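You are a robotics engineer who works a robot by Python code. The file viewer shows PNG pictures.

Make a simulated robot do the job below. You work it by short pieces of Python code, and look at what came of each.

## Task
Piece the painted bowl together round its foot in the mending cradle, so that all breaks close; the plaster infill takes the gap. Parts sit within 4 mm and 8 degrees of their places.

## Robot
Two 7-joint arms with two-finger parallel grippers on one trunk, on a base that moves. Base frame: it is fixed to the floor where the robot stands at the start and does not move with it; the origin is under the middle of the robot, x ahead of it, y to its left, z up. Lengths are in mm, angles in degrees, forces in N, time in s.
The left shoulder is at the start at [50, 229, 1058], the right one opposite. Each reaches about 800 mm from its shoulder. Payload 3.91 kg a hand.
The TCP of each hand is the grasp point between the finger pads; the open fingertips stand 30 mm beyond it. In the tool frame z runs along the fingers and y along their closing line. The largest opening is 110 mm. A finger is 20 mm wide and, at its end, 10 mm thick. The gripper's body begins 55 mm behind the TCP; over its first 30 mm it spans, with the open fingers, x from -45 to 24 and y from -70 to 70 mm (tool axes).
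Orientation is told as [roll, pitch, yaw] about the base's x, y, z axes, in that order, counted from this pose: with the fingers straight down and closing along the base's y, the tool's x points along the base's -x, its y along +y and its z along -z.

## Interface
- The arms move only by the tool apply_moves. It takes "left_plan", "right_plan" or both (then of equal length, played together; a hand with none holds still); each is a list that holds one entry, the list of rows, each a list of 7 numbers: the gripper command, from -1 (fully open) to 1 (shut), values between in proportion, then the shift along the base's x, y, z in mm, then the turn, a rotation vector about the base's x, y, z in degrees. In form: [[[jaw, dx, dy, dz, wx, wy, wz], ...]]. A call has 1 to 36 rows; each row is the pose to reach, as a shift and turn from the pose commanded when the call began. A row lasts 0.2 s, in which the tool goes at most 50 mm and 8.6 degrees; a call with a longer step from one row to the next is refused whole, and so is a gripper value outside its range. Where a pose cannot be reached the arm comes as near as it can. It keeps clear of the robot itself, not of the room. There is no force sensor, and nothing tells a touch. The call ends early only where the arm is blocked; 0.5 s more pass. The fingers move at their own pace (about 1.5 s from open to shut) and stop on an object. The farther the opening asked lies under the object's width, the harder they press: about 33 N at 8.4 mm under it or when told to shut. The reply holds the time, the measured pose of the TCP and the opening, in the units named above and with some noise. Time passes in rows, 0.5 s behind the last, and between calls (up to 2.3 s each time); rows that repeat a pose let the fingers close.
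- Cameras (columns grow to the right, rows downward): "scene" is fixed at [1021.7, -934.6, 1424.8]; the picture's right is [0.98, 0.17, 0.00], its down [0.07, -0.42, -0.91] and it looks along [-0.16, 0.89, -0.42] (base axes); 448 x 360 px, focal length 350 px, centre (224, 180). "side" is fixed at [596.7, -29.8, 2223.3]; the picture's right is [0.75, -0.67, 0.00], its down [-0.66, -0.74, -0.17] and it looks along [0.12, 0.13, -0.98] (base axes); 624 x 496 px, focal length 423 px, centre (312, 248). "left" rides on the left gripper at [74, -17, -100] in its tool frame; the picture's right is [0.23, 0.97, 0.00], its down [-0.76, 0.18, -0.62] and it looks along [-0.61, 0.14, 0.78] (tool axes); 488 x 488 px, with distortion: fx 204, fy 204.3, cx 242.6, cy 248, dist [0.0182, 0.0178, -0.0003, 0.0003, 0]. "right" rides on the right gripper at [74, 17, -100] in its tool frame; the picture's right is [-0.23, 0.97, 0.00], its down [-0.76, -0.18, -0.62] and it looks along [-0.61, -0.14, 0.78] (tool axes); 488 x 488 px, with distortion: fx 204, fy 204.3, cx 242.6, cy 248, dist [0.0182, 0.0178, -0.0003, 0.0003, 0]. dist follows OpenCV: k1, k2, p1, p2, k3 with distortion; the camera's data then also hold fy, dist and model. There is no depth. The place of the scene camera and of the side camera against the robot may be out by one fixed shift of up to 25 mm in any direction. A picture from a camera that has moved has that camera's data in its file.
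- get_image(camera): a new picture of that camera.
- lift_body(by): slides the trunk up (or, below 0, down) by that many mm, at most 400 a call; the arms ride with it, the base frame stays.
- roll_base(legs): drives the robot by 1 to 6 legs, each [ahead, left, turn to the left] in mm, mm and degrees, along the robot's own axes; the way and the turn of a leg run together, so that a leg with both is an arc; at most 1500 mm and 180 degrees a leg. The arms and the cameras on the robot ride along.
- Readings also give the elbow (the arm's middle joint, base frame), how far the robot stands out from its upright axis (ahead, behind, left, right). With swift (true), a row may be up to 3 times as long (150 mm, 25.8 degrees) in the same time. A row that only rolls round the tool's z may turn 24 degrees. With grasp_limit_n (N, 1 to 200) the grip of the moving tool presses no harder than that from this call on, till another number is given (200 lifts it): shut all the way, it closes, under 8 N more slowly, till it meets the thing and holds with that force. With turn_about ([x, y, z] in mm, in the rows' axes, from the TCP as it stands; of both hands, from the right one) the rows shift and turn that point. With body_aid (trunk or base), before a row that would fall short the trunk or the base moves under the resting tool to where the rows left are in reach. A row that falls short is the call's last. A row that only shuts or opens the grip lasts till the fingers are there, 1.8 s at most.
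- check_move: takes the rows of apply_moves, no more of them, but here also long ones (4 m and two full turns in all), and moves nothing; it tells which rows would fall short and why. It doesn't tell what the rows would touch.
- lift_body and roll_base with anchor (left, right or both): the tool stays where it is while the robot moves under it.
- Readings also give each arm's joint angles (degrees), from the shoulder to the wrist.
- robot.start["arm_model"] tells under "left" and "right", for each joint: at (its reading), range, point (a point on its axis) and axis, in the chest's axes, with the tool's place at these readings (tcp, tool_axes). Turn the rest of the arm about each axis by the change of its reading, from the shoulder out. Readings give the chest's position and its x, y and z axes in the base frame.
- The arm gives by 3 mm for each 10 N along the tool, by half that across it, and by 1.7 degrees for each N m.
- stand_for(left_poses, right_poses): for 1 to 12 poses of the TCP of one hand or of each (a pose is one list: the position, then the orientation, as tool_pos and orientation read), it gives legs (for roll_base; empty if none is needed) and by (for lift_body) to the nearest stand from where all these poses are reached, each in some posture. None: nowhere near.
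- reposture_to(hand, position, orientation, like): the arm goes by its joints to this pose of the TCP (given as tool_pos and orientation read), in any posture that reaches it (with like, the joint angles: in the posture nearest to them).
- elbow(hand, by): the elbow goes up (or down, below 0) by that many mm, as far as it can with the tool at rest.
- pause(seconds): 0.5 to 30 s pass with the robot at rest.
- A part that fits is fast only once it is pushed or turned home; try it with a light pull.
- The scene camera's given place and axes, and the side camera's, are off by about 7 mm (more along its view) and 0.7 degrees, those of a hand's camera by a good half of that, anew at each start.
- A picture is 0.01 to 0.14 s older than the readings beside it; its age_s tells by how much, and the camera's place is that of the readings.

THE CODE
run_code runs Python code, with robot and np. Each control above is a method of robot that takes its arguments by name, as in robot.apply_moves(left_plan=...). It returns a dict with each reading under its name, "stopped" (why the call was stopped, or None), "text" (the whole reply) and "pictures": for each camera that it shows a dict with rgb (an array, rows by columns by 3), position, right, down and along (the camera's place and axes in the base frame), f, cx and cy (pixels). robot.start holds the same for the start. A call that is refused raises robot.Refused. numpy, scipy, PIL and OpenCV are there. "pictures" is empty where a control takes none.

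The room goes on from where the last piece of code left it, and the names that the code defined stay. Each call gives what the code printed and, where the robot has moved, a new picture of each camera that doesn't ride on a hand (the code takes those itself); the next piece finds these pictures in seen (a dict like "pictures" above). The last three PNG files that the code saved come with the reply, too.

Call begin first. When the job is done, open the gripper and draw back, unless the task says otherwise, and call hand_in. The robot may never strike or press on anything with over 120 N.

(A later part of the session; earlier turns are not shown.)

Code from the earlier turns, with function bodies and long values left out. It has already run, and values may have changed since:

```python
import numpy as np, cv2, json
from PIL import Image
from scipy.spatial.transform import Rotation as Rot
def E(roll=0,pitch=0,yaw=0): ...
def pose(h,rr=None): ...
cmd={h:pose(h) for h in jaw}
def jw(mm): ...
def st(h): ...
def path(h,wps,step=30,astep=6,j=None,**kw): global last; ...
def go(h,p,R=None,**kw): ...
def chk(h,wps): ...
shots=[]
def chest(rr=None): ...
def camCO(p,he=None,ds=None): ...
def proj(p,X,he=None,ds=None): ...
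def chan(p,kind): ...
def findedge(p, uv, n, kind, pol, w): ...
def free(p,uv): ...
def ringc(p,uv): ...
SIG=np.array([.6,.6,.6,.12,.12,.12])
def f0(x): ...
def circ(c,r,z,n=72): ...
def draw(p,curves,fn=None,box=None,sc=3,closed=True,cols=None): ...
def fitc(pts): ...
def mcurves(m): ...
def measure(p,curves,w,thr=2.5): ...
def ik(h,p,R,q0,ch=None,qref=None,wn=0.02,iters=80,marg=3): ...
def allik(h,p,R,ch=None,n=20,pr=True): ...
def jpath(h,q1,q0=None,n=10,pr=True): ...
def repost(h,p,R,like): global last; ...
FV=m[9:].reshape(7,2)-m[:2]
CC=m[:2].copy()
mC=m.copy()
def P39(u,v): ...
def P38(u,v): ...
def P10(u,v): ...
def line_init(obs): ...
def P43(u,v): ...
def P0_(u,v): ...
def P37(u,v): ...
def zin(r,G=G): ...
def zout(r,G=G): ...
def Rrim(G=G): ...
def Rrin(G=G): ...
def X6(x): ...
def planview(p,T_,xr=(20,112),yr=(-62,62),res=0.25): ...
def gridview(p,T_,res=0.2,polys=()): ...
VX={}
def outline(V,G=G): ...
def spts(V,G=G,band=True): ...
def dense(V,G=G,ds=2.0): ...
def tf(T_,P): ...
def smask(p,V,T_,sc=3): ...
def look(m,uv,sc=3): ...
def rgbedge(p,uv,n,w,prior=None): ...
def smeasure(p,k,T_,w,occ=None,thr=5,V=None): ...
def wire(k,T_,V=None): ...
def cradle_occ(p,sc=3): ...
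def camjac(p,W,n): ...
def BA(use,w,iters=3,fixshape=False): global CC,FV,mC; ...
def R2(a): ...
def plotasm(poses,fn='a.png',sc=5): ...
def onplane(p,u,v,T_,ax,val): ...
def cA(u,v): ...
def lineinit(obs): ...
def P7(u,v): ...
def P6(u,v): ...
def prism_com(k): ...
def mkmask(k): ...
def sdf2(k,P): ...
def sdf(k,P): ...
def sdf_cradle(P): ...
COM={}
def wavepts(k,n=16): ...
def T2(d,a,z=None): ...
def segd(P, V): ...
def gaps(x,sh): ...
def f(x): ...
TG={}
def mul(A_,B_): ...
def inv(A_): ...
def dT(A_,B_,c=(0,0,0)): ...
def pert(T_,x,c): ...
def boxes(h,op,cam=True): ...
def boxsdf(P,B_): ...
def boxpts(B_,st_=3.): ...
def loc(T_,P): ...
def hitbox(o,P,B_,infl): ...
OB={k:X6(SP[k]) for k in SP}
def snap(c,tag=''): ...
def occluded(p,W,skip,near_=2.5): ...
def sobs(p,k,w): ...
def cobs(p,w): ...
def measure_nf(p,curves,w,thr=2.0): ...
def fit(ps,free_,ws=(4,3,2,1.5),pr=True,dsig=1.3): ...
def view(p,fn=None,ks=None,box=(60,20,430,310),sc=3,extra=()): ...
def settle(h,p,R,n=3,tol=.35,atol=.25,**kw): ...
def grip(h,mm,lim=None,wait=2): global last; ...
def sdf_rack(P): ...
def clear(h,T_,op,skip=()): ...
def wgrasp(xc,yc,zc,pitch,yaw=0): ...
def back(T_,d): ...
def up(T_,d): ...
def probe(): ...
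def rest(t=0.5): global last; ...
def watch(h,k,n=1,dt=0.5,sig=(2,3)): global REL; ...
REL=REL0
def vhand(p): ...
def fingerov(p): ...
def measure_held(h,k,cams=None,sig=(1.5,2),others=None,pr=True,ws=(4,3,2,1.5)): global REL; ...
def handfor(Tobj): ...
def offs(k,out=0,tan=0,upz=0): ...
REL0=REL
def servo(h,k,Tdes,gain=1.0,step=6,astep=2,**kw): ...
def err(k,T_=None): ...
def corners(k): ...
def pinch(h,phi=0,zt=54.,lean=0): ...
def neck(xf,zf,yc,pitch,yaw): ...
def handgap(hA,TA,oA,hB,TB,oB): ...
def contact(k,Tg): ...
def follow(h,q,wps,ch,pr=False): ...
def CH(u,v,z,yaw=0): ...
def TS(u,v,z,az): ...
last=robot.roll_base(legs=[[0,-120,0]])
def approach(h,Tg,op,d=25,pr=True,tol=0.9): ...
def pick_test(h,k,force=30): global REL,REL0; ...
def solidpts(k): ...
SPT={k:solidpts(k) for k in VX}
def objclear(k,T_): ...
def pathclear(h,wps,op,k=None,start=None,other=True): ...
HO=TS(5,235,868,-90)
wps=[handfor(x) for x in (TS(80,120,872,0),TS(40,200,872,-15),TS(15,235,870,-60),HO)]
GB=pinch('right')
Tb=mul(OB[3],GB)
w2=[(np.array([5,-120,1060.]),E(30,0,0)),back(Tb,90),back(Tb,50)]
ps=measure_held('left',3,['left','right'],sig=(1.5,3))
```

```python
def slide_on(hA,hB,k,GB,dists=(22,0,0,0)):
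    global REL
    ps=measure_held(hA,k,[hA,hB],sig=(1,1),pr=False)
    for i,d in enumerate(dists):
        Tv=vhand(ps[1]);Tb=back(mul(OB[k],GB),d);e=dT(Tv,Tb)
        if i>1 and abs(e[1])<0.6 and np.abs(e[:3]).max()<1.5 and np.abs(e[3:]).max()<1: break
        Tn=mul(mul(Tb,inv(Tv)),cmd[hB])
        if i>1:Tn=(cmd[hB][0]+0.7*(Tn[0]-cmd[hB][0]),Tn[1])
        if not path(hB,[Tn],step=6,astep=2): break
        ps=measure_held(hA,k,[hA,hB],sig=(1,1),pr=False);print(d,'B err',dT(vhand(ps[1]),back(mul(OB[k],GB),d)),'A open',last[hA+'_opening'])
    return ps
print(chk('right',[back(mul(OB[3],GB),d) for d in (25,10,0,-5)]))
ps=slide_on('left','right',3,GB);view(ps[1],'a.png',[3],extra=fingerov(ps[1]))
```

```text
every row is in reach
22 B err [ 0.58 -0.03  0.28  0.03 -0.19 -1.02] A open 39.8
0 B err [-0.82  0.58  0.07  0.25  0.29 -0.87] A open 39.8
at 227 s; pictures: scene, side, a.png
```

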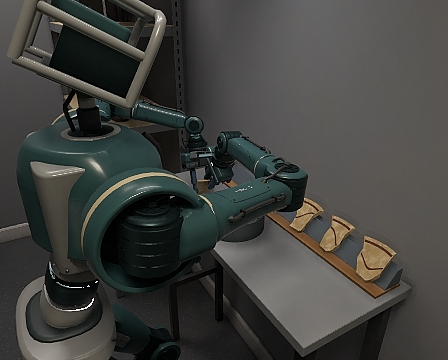

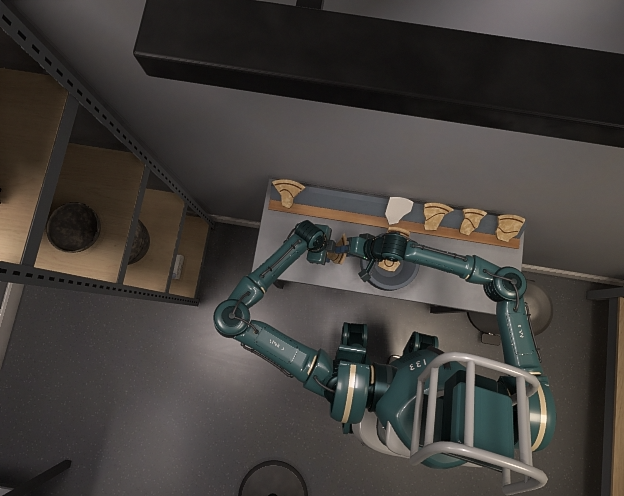

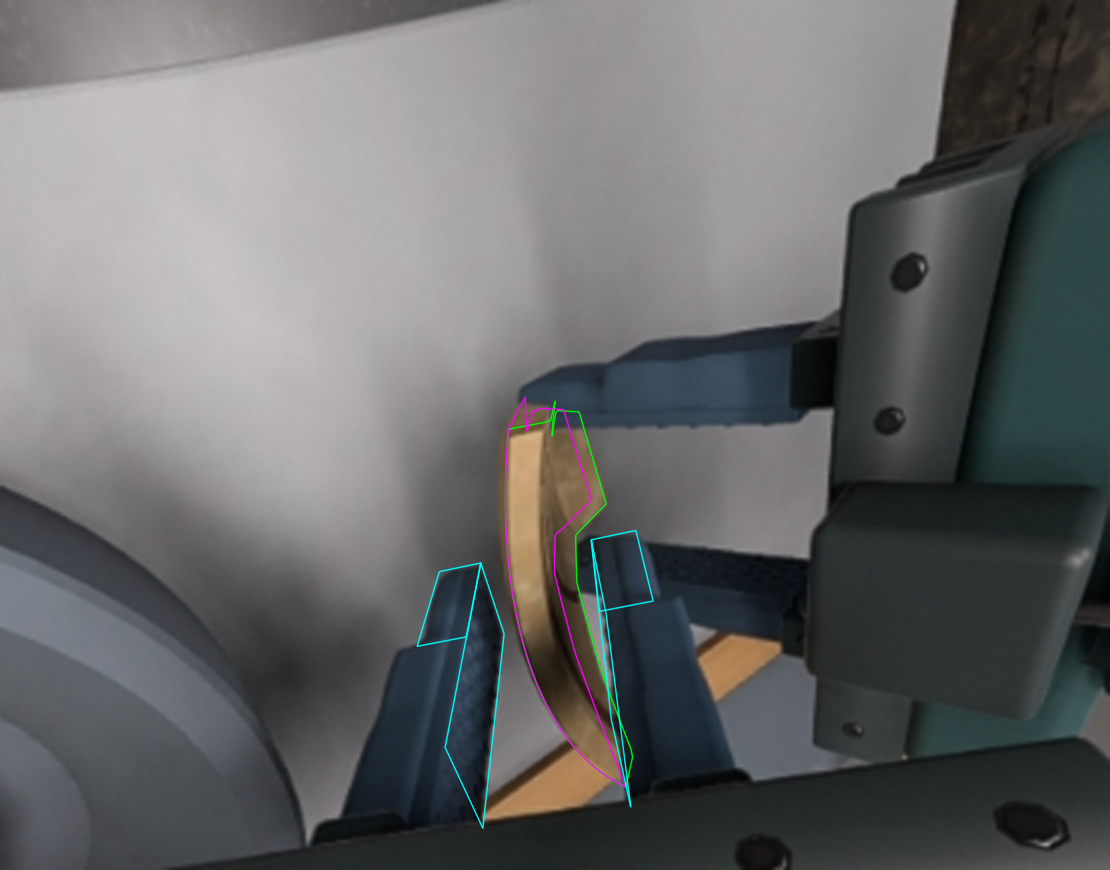

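```python
def transfer(hA,hB,k,force=30):
    global REL,REL0
    o=grip(hB,0,force);rest();print('B closed on',o,last[hB+'_opening'],'A',last[hA+'_opening'])
    if not 4<last[hB+'_opening']<10: print('!! bad pinch');return None
    ps=measure_held(hA,k,[hA,hB],sig=(1,2),pr=False);REL=mul(inv(vhand(ps[1])),OB[k])
    grip(hA,last[hA+'_opening']+12);rest();print('B',last[hB+'_opening'])
    go(hA,*back(cmd[hA],30),step=6);go(hA,*back(cmd[hA],45),step=15);grip(hA,110)
    REL0=REL;ps=measure_held(hB,k,[hA,hB],sig=(2,3));print('B',last[hB+'_opening'],'rel change',dT(REL,REL0,COM[k]),'grasp err',dT(inv(REL),GB));REL0=REL
    Image.fromarray(np.hstack([view(p,None,[k],(110,90,380,310),2.7) for p in ps])).save('a.png');return ps
ps=transfer('left','right',3)
```

```text
B closed on 7.8 7.8 A 39.8
B 7.0
 fit {'l2': (11, 0.07), 'l3': (118, 0.1), 'l4': (34, 0.17), 'l0': (42, 0.12), 'r1': (55, 0.07), 'r3': (27, 0.18), 'r0': (48, 0.13)}
  obj 3 moved [ 2.71 -1.35 -0.29  0.04 -0.18  0.06] sd [0.24 0.23 0.26 0.25 0.18 0.28]
  ds left [-0.44  0.12  0.06 -0.06  0.04  0.05]
  ds right [ 0.22 -0.71 -0.07  0.08  0.04  0.04]
B 7.0 rel change [ 0.01  0.61 -0.37  0.11 -0.26  0.07] grasp err [-0.31 -1.7   0.48 -1.18  0.33  0.52]
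at 235 s; pictures: scene, side, a.png
```

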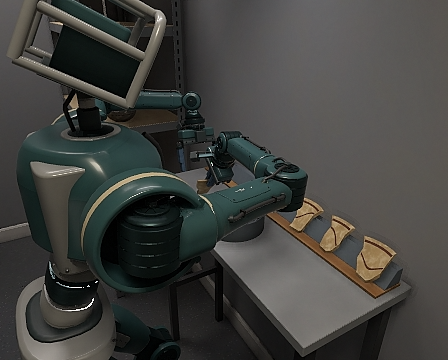

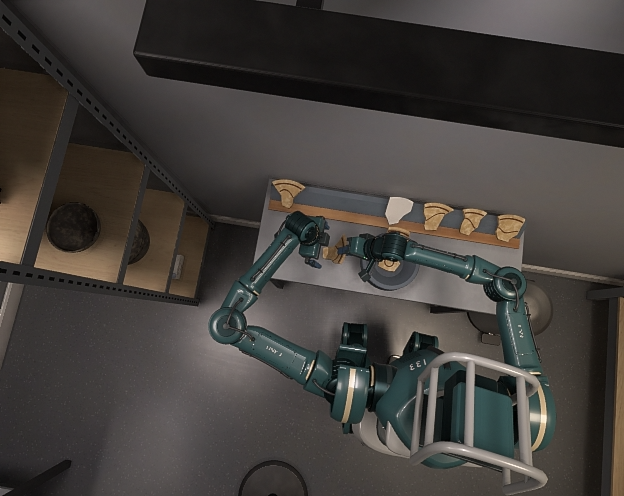

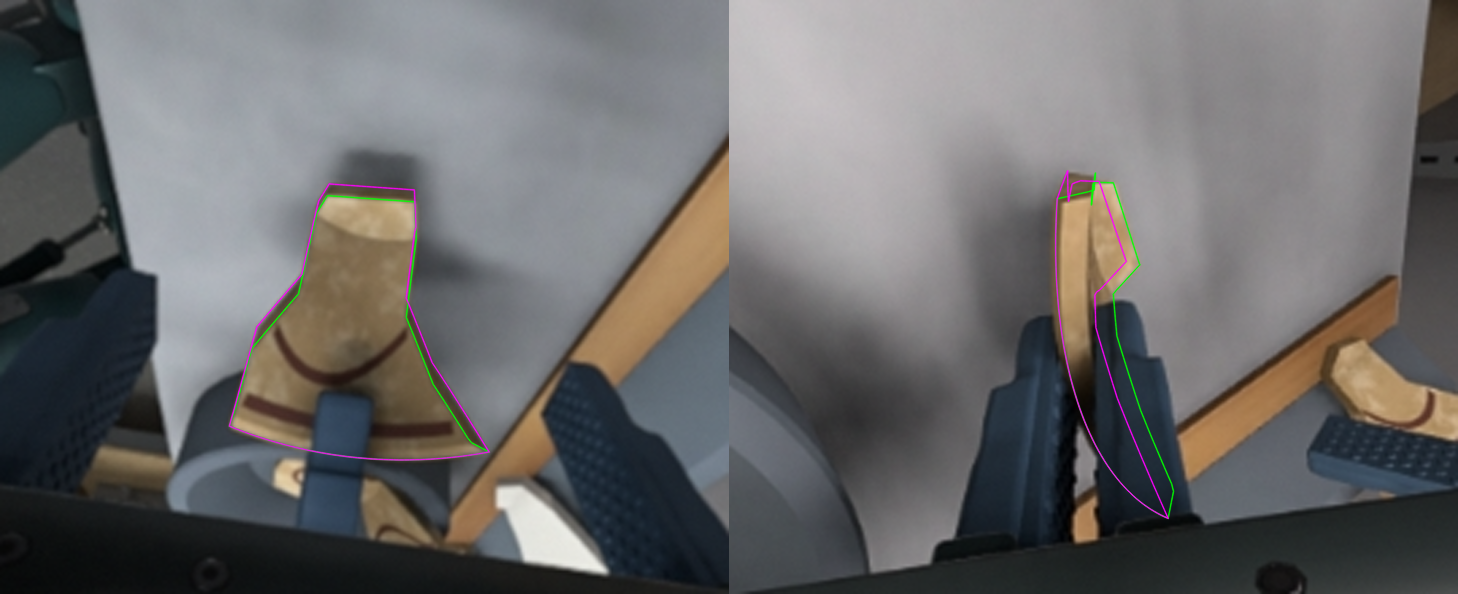

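```python
def offr(k,out=0,tan=0,upz=0):
    "offset by turning about the cradle axis (tan in mm at r=70)"
    Q=Rot.from_euler('z',np.degrees(tan/70),degrees=True).as_matrix();c=np.r_[CC,0];return mul((c-Q@c,Q),offs(k,out,0,upz))
def lookpose(az,rad=-15,z=1000,pitch=-15,tan=0):
    return (np.r_[CC+R2(az)@[rad,tan],z],E(0,pitch,az))
wps=[handfor(x) for x in (TS(5,215,950,-90),TS(0,10,950,-80),offr(3,0,-8,75),offr(3,3,-6,25))]
print(pathclear('right',wps,7,3),chk('right',wps))
go('left',cmd['left'][0]+[0,50,40]);print(pathclear('right',wps,7,3))
path('right',wps,step=15,astep=3);st('right')
w2=[(np.array([-5,100,1040.]),E(0,-15,-70)),lookpose(-59,-10,990,-15,10)];OB[3]=mul(pose('right'),REL);print(pathclear('left',w2,110),chk('left',w2))
path('left',w2,step=25);st('left')
ps=measure_held('right',3,['left','right'],others={2:(.3,.4)});print(err(3),err(2),dT(REL,REL0,COM[3]))
def two(ps,ks,fn='a.png',box=(110,40,380,310)):Image.fromarray(np.hstack([view(p,None,ks,box,2.7) for p in ps])).save(fn)
two(ps,[3])
```

```text
{'wall': 87.8, 'table': 73.5, 'rack': 77.2, 'cradle': 28.7, 'o_wall': 134.7, 'o_table': 26.5, 'o_rack': 61.8, 'o_cradle': 12.7, 'hand': 50.0, 'o_2': 6.2, 2: 24.3} every row is in reach
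{'wall': 87.8, 'table': 73.5, 'rack': 77.2, 'cradle': 28.7, 'o_wall': 134.7, 'o_table': 26.5, 'o_rack': 61.8, 'o_cradle': 12.7, 'hand': 108.8, 'o_2': 6.2, 2: 24.3}
right p [  52.6 -104.4  967.9] eul [38.8  0.7 26.1] open 7.0 q [79.1, 24.7, -77.0, 86.0, 112.2, -76.4, 32.1] elb [ -59.61 -459.53 1081.  ] stopped None
{'wall': 149.3, 'table': 107.4, 'rack': 99.7, 'cradle': 51.2, 'hand': 74.7} every row is in reach
left p [ 10.03   3.52 990.8 ] eul [ -0.1 -14.8 -58.9] open 110.0 q [118.9, 44.0, -114.2, 119.4, 103.7, -62.8, 10.9] elb [-140.57  314.16 1233.1 ] stopped None
 fit {'l2': (120, 0.11), 'l3': (93, 0.1), 'l4': (32, 0.09), 'l5': (37, 0.16), 'l0': (162, 0.1), 'r2': (51, 0.07), 'r3': (27, 0.22), 'r5': (21, 0.08), 'r0': (149, 0.09)}
  obj 3 moved [ 0.83 -0.96  0.1  -0.26  0.07 -0.16] sd [0.16 0.12 0.16 0.27 0.22 0.33]
  obj 2 moved [-0.17 -0.04  0.15 -0.26  0.17  0.16] sd [0.13 0.1  0.13 0.23 0.24 0.23]
  ds left [-0.14  0.6   1.93 -0.    0.06 -0.03]
  ds right [-0.55 -0.53  0.74  0.09 -0.1   0.02]
[ 3.03 -6.81 25.61 -0.38  0.11 -5.05] [-0.17  0.19  0.15 -0.26  0.17  0.26] [ 0.09 -0.16  0.14 -0.21 -0.01 -0.05]
at 245 s; pictures: scene, side, a.png
```

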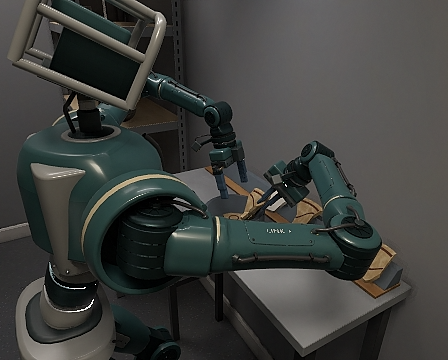

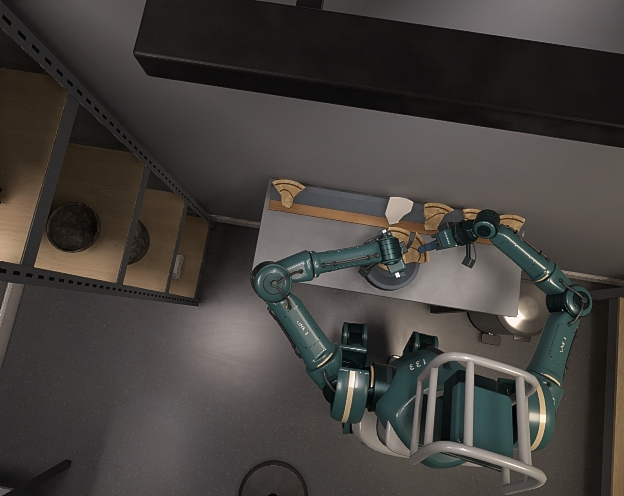

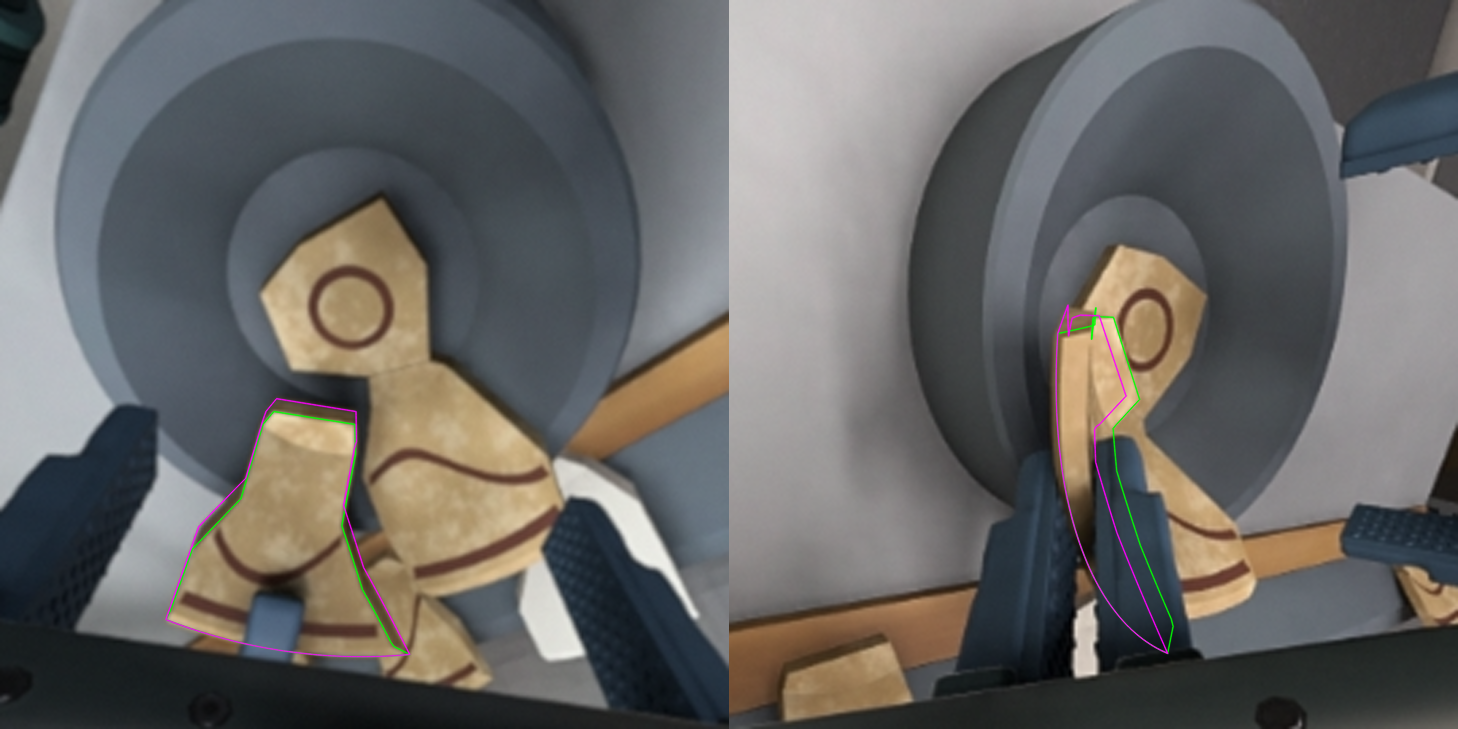

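```python
def lower(hB,k,seq,nb,step=3):
    hA='left' if hB=='right' else 'right'
    for o_ in seq:
        servo(hB,k,offs(k,*o_),step=step);ps=measure_held(hB,k,[hA,hB],others={j:(.5,.5) for j in nb},pr=False,sig=(1.5,1),ws=(4,2.5,1.5))
        print(o_,'err',err(k),'rel',dT(REL,REL0,COM[k]),{j:np.round(err(j),2).tolist() for j in nb},{a:round(float(b),2) for a,b in objclear(k,OB[k]).items() if b<8})
    return ps
ps=lower('right',3,[(4.5,-3,11),(2.2,-1.8,5)],[2]);two(ps,[3])
```

```text
(4.5, -3, 11) err [ 5.45 -3.05 10.81  0.02 -0.27 -0.03] rel [ 0.2  -0.26  0.29 -0.44 -0.04 -0.08] {2: [-0.28, 0.18, 0.24, -0.4, 0.27, 0.25]} {'o_cradle': 1.22, 'o_2': 3.44}
(2.2, -1.8, 5) err [ 2.27 -2.08  4.68  0.04 -0.11  0.34] rel [ 0.05 -0.14  0.15 -0.1  -0.29  0.31] {2: [-0.2, 0.15, 0.16, -0.46, 0.39, 0.07]} {'o_cradle': 0.04, 'o_2': 2.34}
at 249 s; pictures: scene, side, a.png
```

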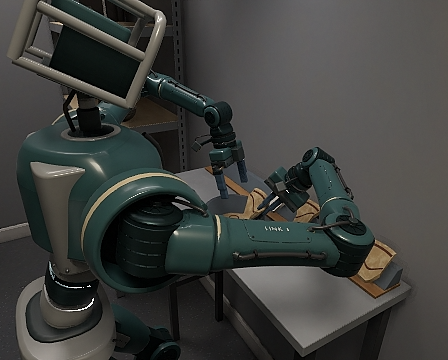

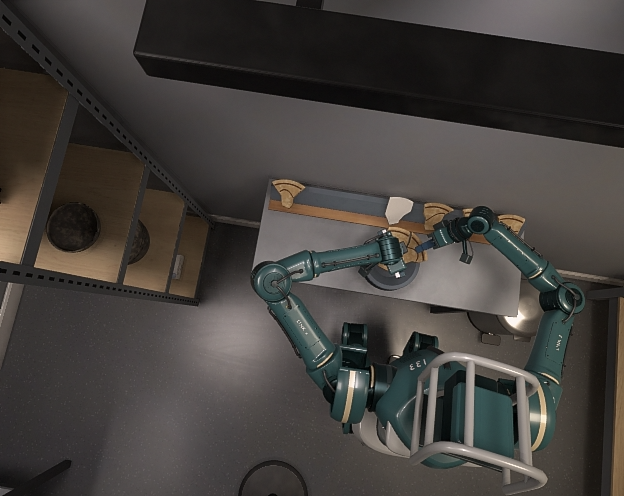

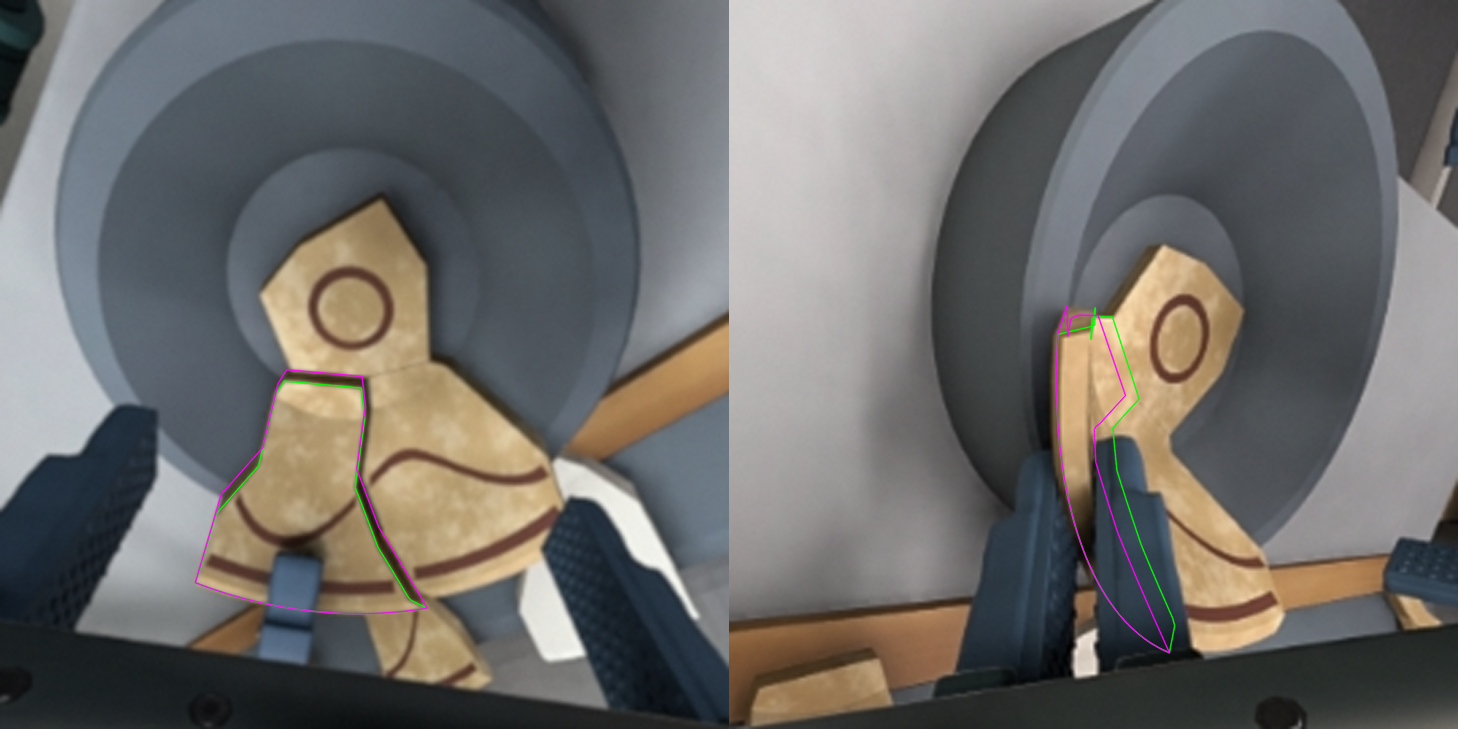

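```python
ps=lower('right',3,[(0.5,0.0,1.6)],[2],step=2)
e=err(3)
if not(-0.35<e[1]<0.8 and e[2]<2 and e[0]<1.2): ps=lower('right',3,[(0.4,0.2,1.2)],[2],step=2)
two(ps,[3])
```

```text
(0.5, 0.0, 1.6) err [ 0.33 -0.08  2.18  0.08 -0.34  0.81] rel [ 0.14  0.25 -0.16 -0.23 -0.86  0.97] {2: [-0.07, 0.15, 0.25, -0.61, 0.46, -0.03]} {'o_cradle': 0.25, 'o_2': 0.22}
(0.4, 0.2, 1.2) err [ 0.23  0.03  2.06  0.15 -0.14  0.14] rel [ 0.14  0.29 -0.1  -0.18 -1.04  1.03] {2: [0.12, 0.12, 0.17, -0.62, 0.45, -0.37]} {'o_cradle': 0.72, 'o_2': 0.1}
at 252 s; pictures: scene, side, a.png
```

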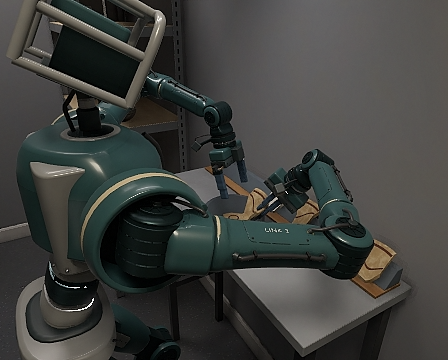

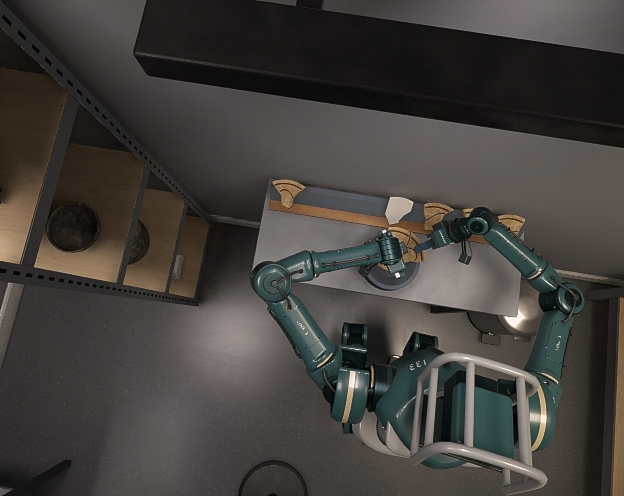

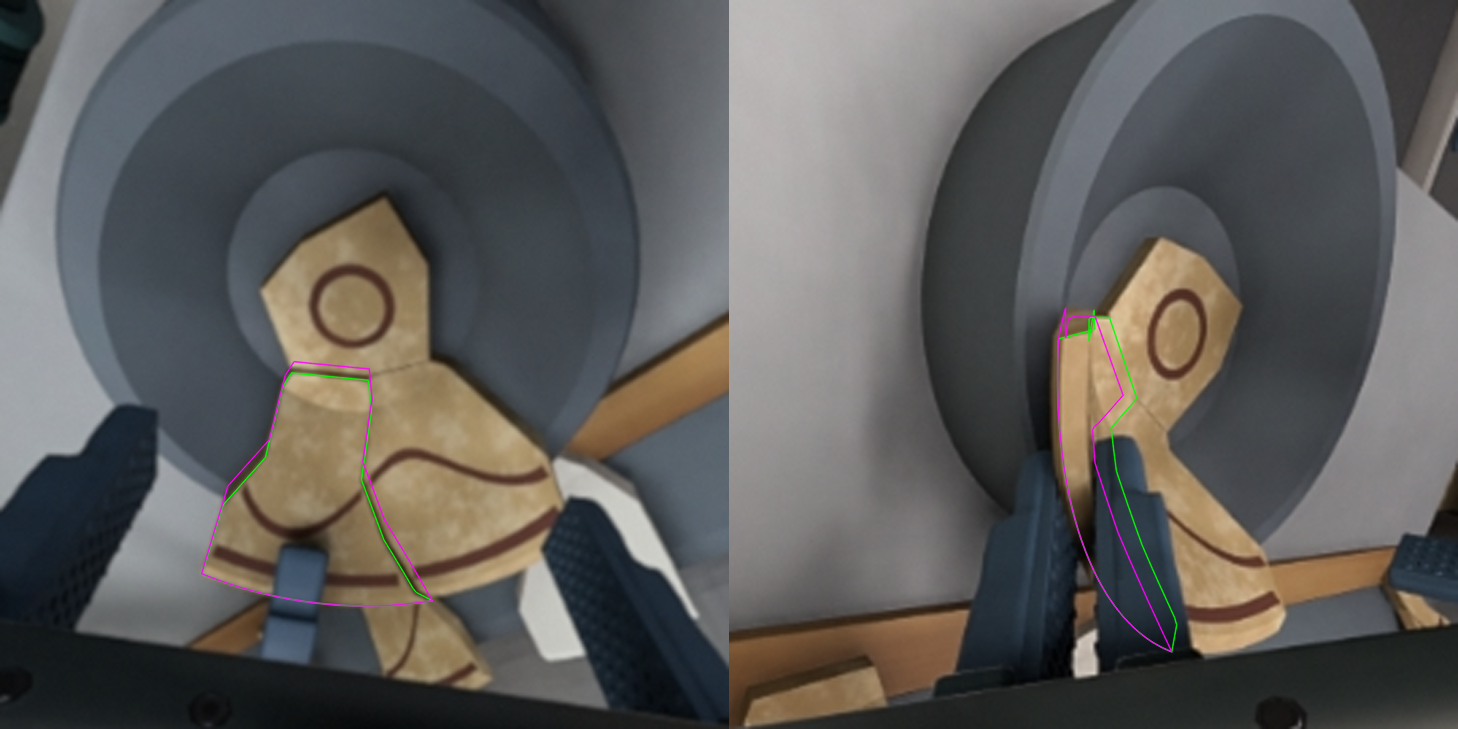

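```python
FT=(np.zeros(3),np.eye(3));FC=np.r_[CC,mC[2]];COM[8]=FC
def footpoly(): return tf(FT,np.c_[FV+CC,np.full(7,mC[2])])
def cobs(p,w):
    cv_=mcurves(mC);isf=np.concatenate([np.full(len(c[0]),i not in(2,3)) for i,c in enumerate(cv_)]);W0=np.concatenate([c[0] for c in cv_])
    cv_=[c if i in(2,3) else (tf(FT,c[0]),c[1]@FT[1].T,c[2]@FT[1].T,c[3],c[4]) for i,c in enumerate(cv_)]
    W=np.concatenate([c[0] for c in cv_]);C,o=camCO(p);Y=(W-o)@C;front=(Y[:,2]/np.linalg.norm(Y,axis=1))>0.4
    if front.mean()<0.5: return None,None
    q,n,ok=measure_nf(p,cv_,w);ok&=front
    if ok.any(): ok[ok]&=~occluded(p,W[ok],0,1.0)
    for k in OB: ok&=sdf(k,loc(OB[k],W))>3.0
    fp=proj(p,footpoly()).astype(np.float32)
    ok[108:148]&=~np.array([cv2.pointPolygonTest(fp,(float(a[0]),float(a[1])),True)>-3 for a in q[108:148]])
    return [((W0[m_],q[m_],n[m_]) if m_.sum()>=10 else None) for m_ in (ok&~isf,ok&isf)]
def fit(ps,free_,ws=(4,3,2,1.5),pr=True,dsig=1.3,fsig=(0.8,1.2)):
    global FT
    O=lambda k:FT if k==8 else OB[k]
    sgs={k:np.repeat(v,3) if len(v)==2 else np.array(v) for k,v in free_.items()};sgs[8]=np.array([fsig[0],fsig[0],.03,.05,.05,fsig[1]])
    ks=list(sgs);T0={k:O(k) for k in ks};N=6*len(ks)+6*len(ps)
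    for w in ws:
        ob={}
        for j,p in enumerate(ps):
            for k in OB:
                r_=sobs(p,k,w)
                if r_ is not None: ob[j,k]=r_
            for k,r_ in zip((0,8),cobs(p,min(w,3))):
                if r_ is not None: ob[j,k]=r_
        for it in range(3):
            Hh=np.zeros((N,N));gg=np.zeros(N);stat={}
            for (j,k),(P,q,n) in ob.items():
                p=ps[j];W=P if k==0 else tf(O(k),P);e0,JX,Jc=camjac(p,W,n);e=((e0-q)*n).sum(1);ii=6*len(ks)+6*j+np.arange(6);J=Jc
                if k in sgs:
                    JL=JX@O(k)[1];J=np.c_[JL,np.cross(P-COM[k],JL)*np.pi/180,Jc];ii=np.r_[6*ks.index(k)+np.arange(6),ii]
                wt=1/.5**2/(1+(e/(0.3*w))**2);Hh[np.ix_(ii,ii)]+=J.T@(J*wt[:,None]);gg[ii]+=J.T@(wt*e);stat[ps[j]['cam'][0]+str(k)]=(len(e),round(float(np.median(np.abs(e))),2))
            for a,k in enumerate(ks):
                sg=sgs[k];ii=6*a+np.arange(6);Hh[ii,ii]+=1/sg**2;gg[ii]+=dT(O(k),T0[k],COM[k])/sg**2
            for j,p in enumerate(ps):
                ii=6*len(ks)+6*j+np.arange(6);Hh[ii,ii]+=1/(SIG*dsig)**2;gg[ii]+=p['ds']/(SIG*dsig)**2
            dx=-np.linalg.solve(Hh,gg)
            for a,k in enumerate(ks):
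                if k==8: FT=pert(FT,dx[6*a:6*a+6],FC)
                else: OB[k]=pert(OB[k],dx[6*a:6*a+6],COM[k])
            for j,p in enumerate(ps):p['ds']=p['ds']+dx[6*len(ks)+6*j:6*len(ks)+6*j+6]
    sd=np.sqrt(np.diag(np.linalg.inv(Hh)))
    if pr:
        print(' fit',stat)
        for a,k in enumerate(ks):print('  obj',k,'moved',dT(O(k),T0[k],COM[k]),'sd',sd[6*a:6*a+6])
        for p in ps:print('  ds',p['cam'],p['ds'])
    return stat
def footerr(): return dT(FT,(np.zeros(3),np.eye(3)),FC)[[0,1,5]]
OB[2]=pert(TG[2],[0,.23,0,0,0,.1],COM[2])
for ids in ([-8,-7],[-6,-5],[-4,-3],[-2,-1]):
    ps=[shots[i] for i in ids];OB[3]=mul(vhand(ps[1]),REL0)
    for p in ps:p['ds']=np.zeros(6)
    fit(ps,{3:(2,1.5),2:(.3,.3)},pr=ids[1]==-1,fsig=(2,3));print(ids,'foot',footerr(),'3',err(3),'2',err(2),'rel',dT(mul(inv(vhand(ps[1])),OB[3]),REL0,COM[3]))
view(ps[0],'a.png',[3,2],(150,90,340,280),6,extra=[footpoly()]);view(ps[0],'b.png',[],(150,90,340,280),6)
```

```text
[-8, -7] foot [-0.16  0.05  0.25] 3 [ 5.37 -3.11 10.77 -0.05 -0.25 -0.19] 2 [-0.31  0.15  0.16 -0.19  0.13  0.31] rel [ 0.2  -0.28  0.25 -0.51 -0.01 -0.24]
[-6, -5] foot [-0.18  0.09  0.18] 3 [ 2.14 -2.14  4.66  0.08 -0.12  0.34] 2 [-0.32  0.16  0.15 -0.25  0.23  0.22] rel [ 0.1  -0.16  0.19 -0.09 -0.29  0.28]
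[-4, -3] foot [-0.29  0.33 -0.23] 3 [ 0.58 -0.22  1.66 -0.64  1.21 -0.46] 2 [-0.38  0.2   0.22 -0.3   0.33  0.21] rel [ 0.92  0.18 -0.44 -1.04  0.68 -0.3 ]
 fit {'l2': (105, 0.13), 'l3': (78, 0.1), 'l4': (32, 0.12), 'l5': (32, 0.18), 'l0': (56, 0.1), 'l8': (88, 0.09), 'r2': (54, 0.07), 'r3': (19, 0.45), 'r0': (57, 0.07), 'r8': (88, 0.07)}
  obj 3 moved [ 0.26  0.07 -0.83 -0.89 -1.63 -0.27] sd [0.45 0.14 0.31 0.41 0.42 0.67]
  obj 2 moved [-0.1   0.05 -0.07  0.08  0.06 -0.18] sd [0.16 0.11 0.15 0.21 0.21 0.21]
  obj 8 moved [-0.25  0.47 -0.   -0.   -0.   -0.7 ] sd [0.08 0.09 0.03 0.05 0.05 0.33]
  ds left [-0.02  0.46  1.93 -0.01  0.03 -0.06]
  ds right [ 0.5   0.47  0.89 -0.15  0.05  0.01]
[-2, -1] foot [-0.54  0.8  -0.93] 3 [ 0.34 -0.19  1.33 -0.57 -0.71 -1.15] 2 [-0.48  0.25  0.15 -0.23  0.38  0.03] rel [ 1.25  0.11 -0.41 -1.06 -1.65 -0.28]
at 252 s; pictures: a.png, b.png
```

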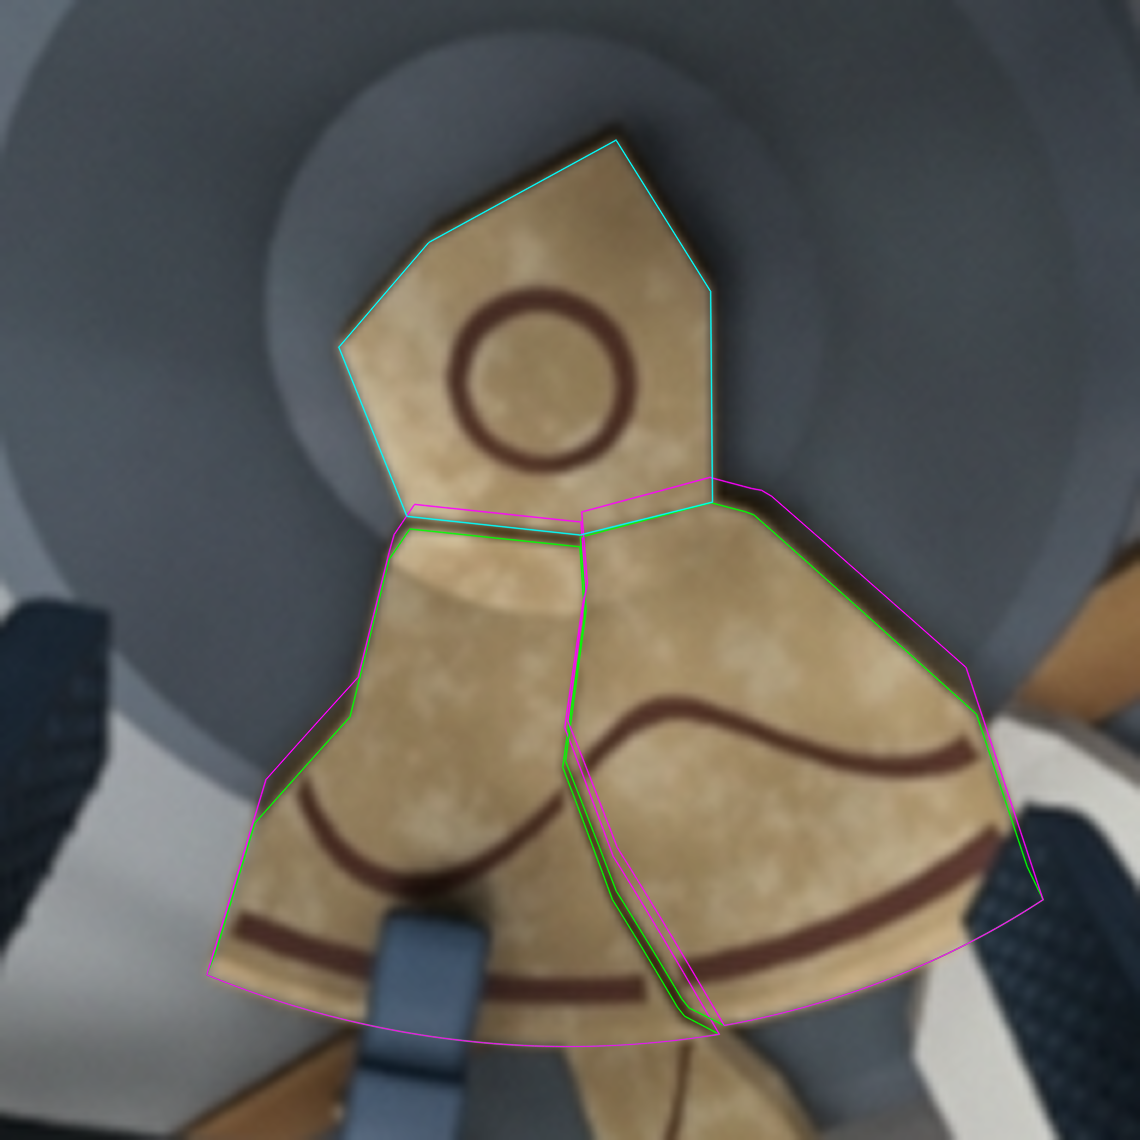

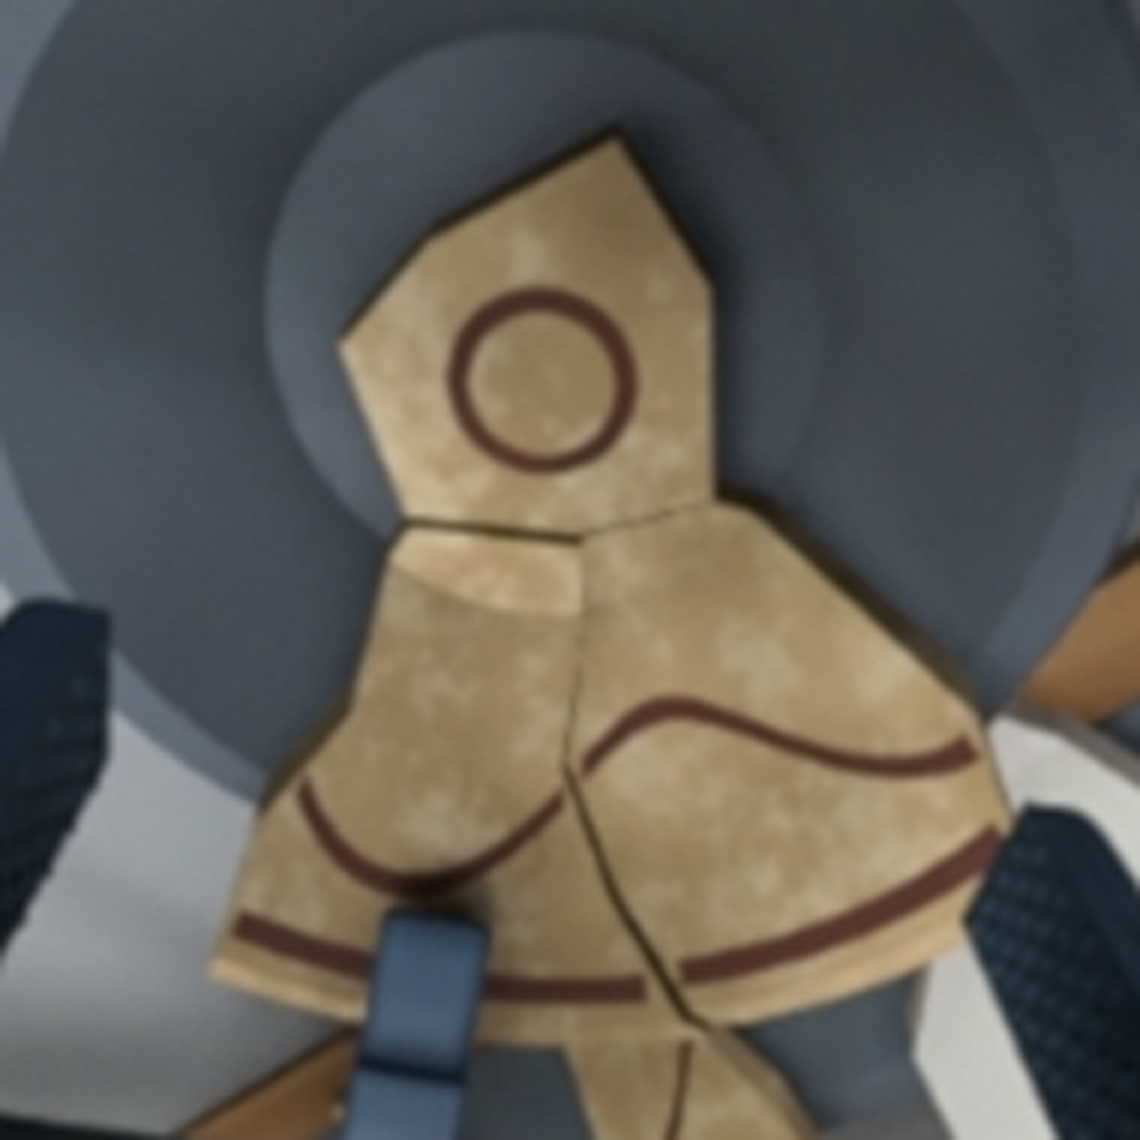

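```python
def release(hB,k,nb,op=16):
    hA='left' if hB=='right' else 'right'
    print('open',grip(hB,op));rest()
    go(hB,*back(cmd[hB],28),step=4);go(hB,*back(cmd[hB],35),step=15);rest()
    OB[k]=TG[k];ps=[snap(hA),snap(hB)];fit(ps,{k:(1.5,1.5),**{j:(.5,.5) for j in nb}},ws=(4,3,2,1.5),pr=False)
    for j in [k]+nb: print(j,err(j))
    print('foot',footerr());return ps
ps=release('right',3,[2])
Image.fromarray(np.hstack([view(ps[0],None,[],(130,70,370,300),3),view(ps[1],None,[],(130,70,370,300),3)])).save('a.png')
```

```text
open 16.2
3 [-0.3  -0.26 -0.54  0.61 -1.04 -0.06]
2 [-0.59  0.3   0.24 -0.18  0.48 -0.  ]
foot [-0.7   0.99 -0.74]
at 256 s; pictures: scene, side, a.png
```

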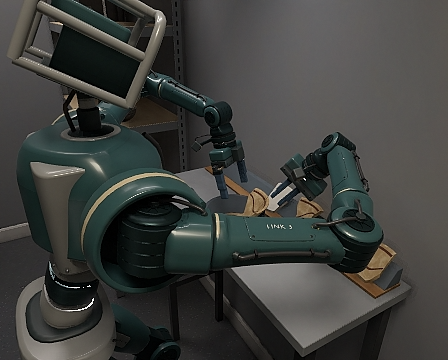

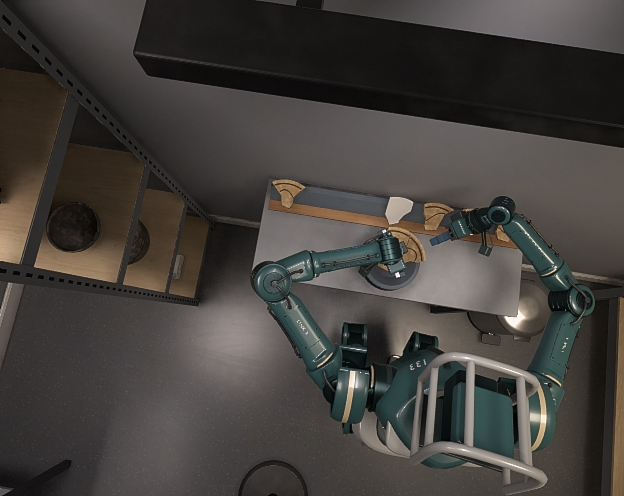

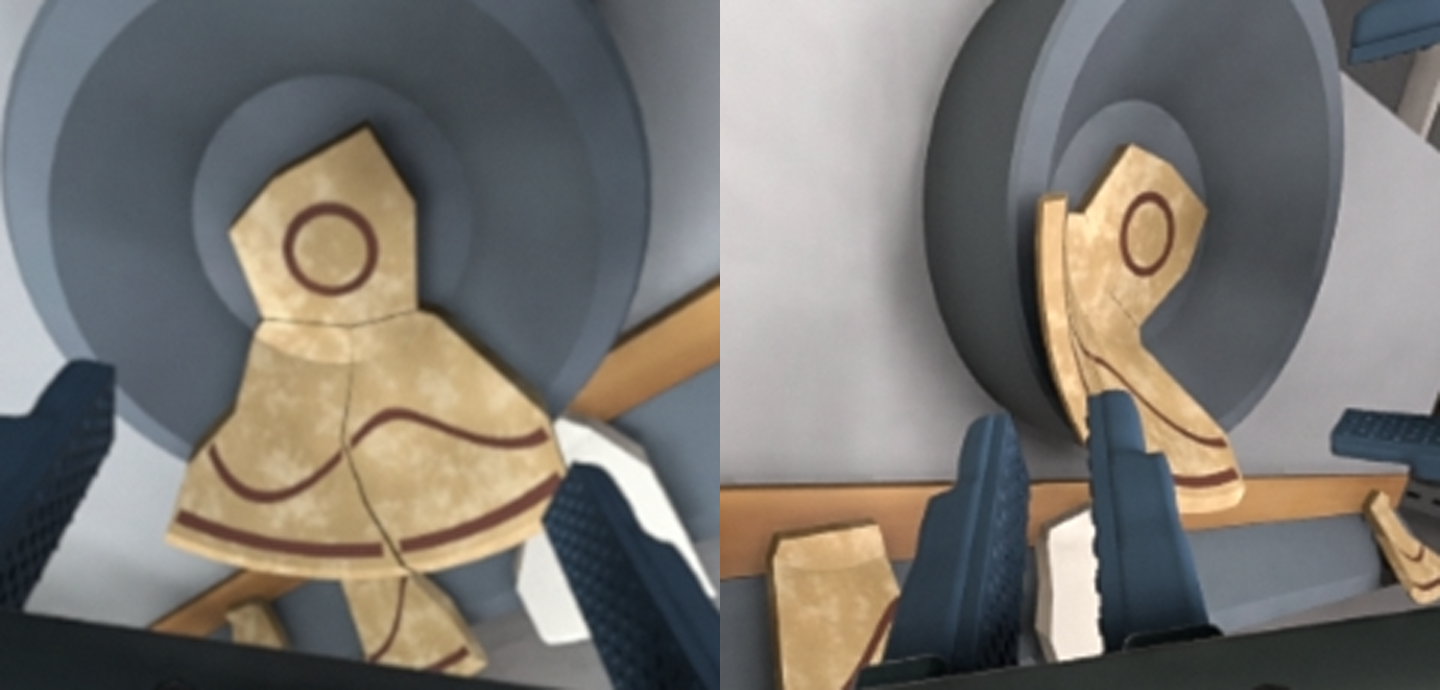

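```python
placed=[2,3]
def survey(h,azs,z=1010,pr=False,rad=0):
    ps=[]
    for az in azs:
        go(h,*lookpose(az,rad,z,-8,0));rest();ps.append(snap(h))
    fit(ps,{j:(1,1) for j in placed},ws=(3,2,1.5,1.5),pr=pr)
    for j in placed:
        c=corners(j);print(j,err(j),'toe',c[:2].mean(0),'rim',c[2:].mean(0))
    print('foot',footerr());return ps
go('right',(20,-300,1060),E(10,-10,0))
ps=survey('left',[-100,-45,20],pr=True)
Image.fromarray(np.hstack([view(p,None,placed,(120,40,380,300),1.9,extra=[footpoly()]) for p in ps])).save('a.png')
```

```text
fit {'l2': (86, 0.1), 'l3': (99, 0.09), 'l4': (20, 0.07), 'l5': (90, 0.09), 'l6': (15, 0.14), 'l0': (68, 0.05), 'l8': (88, 0.08)}
  obj 2 moved [ 0.09 -0.06 -0.19  0.16  0.06  0.19] sd [0.17 0.08 0.2  0.33 0.4  0.3 ]
  obj 3 moved [-0.6   0.04  0.35 -0.2   2.23 -0.11] sd [0.19 0.08 0.19 0.28 0.34 0.35]
  obj 8 moved [ 0.03 -0.04  0.   -0.   -0.   -0.09] sd [0.06 0.06 0.03 0.05 0.05 0.25]
  ds left [ 0.41  0.01  0.63  0.07 -0.03 -0.04]
  ds left [ 0.42 -0.08  0.52  0.02  0.13 -0.04]
  ds left [-0.06 -0.38 -0.56 -0.05  0.04 -0.16]
2 [-0.5   0.23  0.05 -0.02  0.54  0.18] toe [-0.85  0.1   0.4 ] rim [-0.19  0.34 -0.22]
3 [-0.91 -0.22 -0.2   0.42  1.19 -0.17] toe [-1.72  0.18  0.64] rim [-0.22 -0.51 -0.54]
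foot [-0.66  0.96 -0.83]
at 267 s; pictures: scene, side, a.png
```

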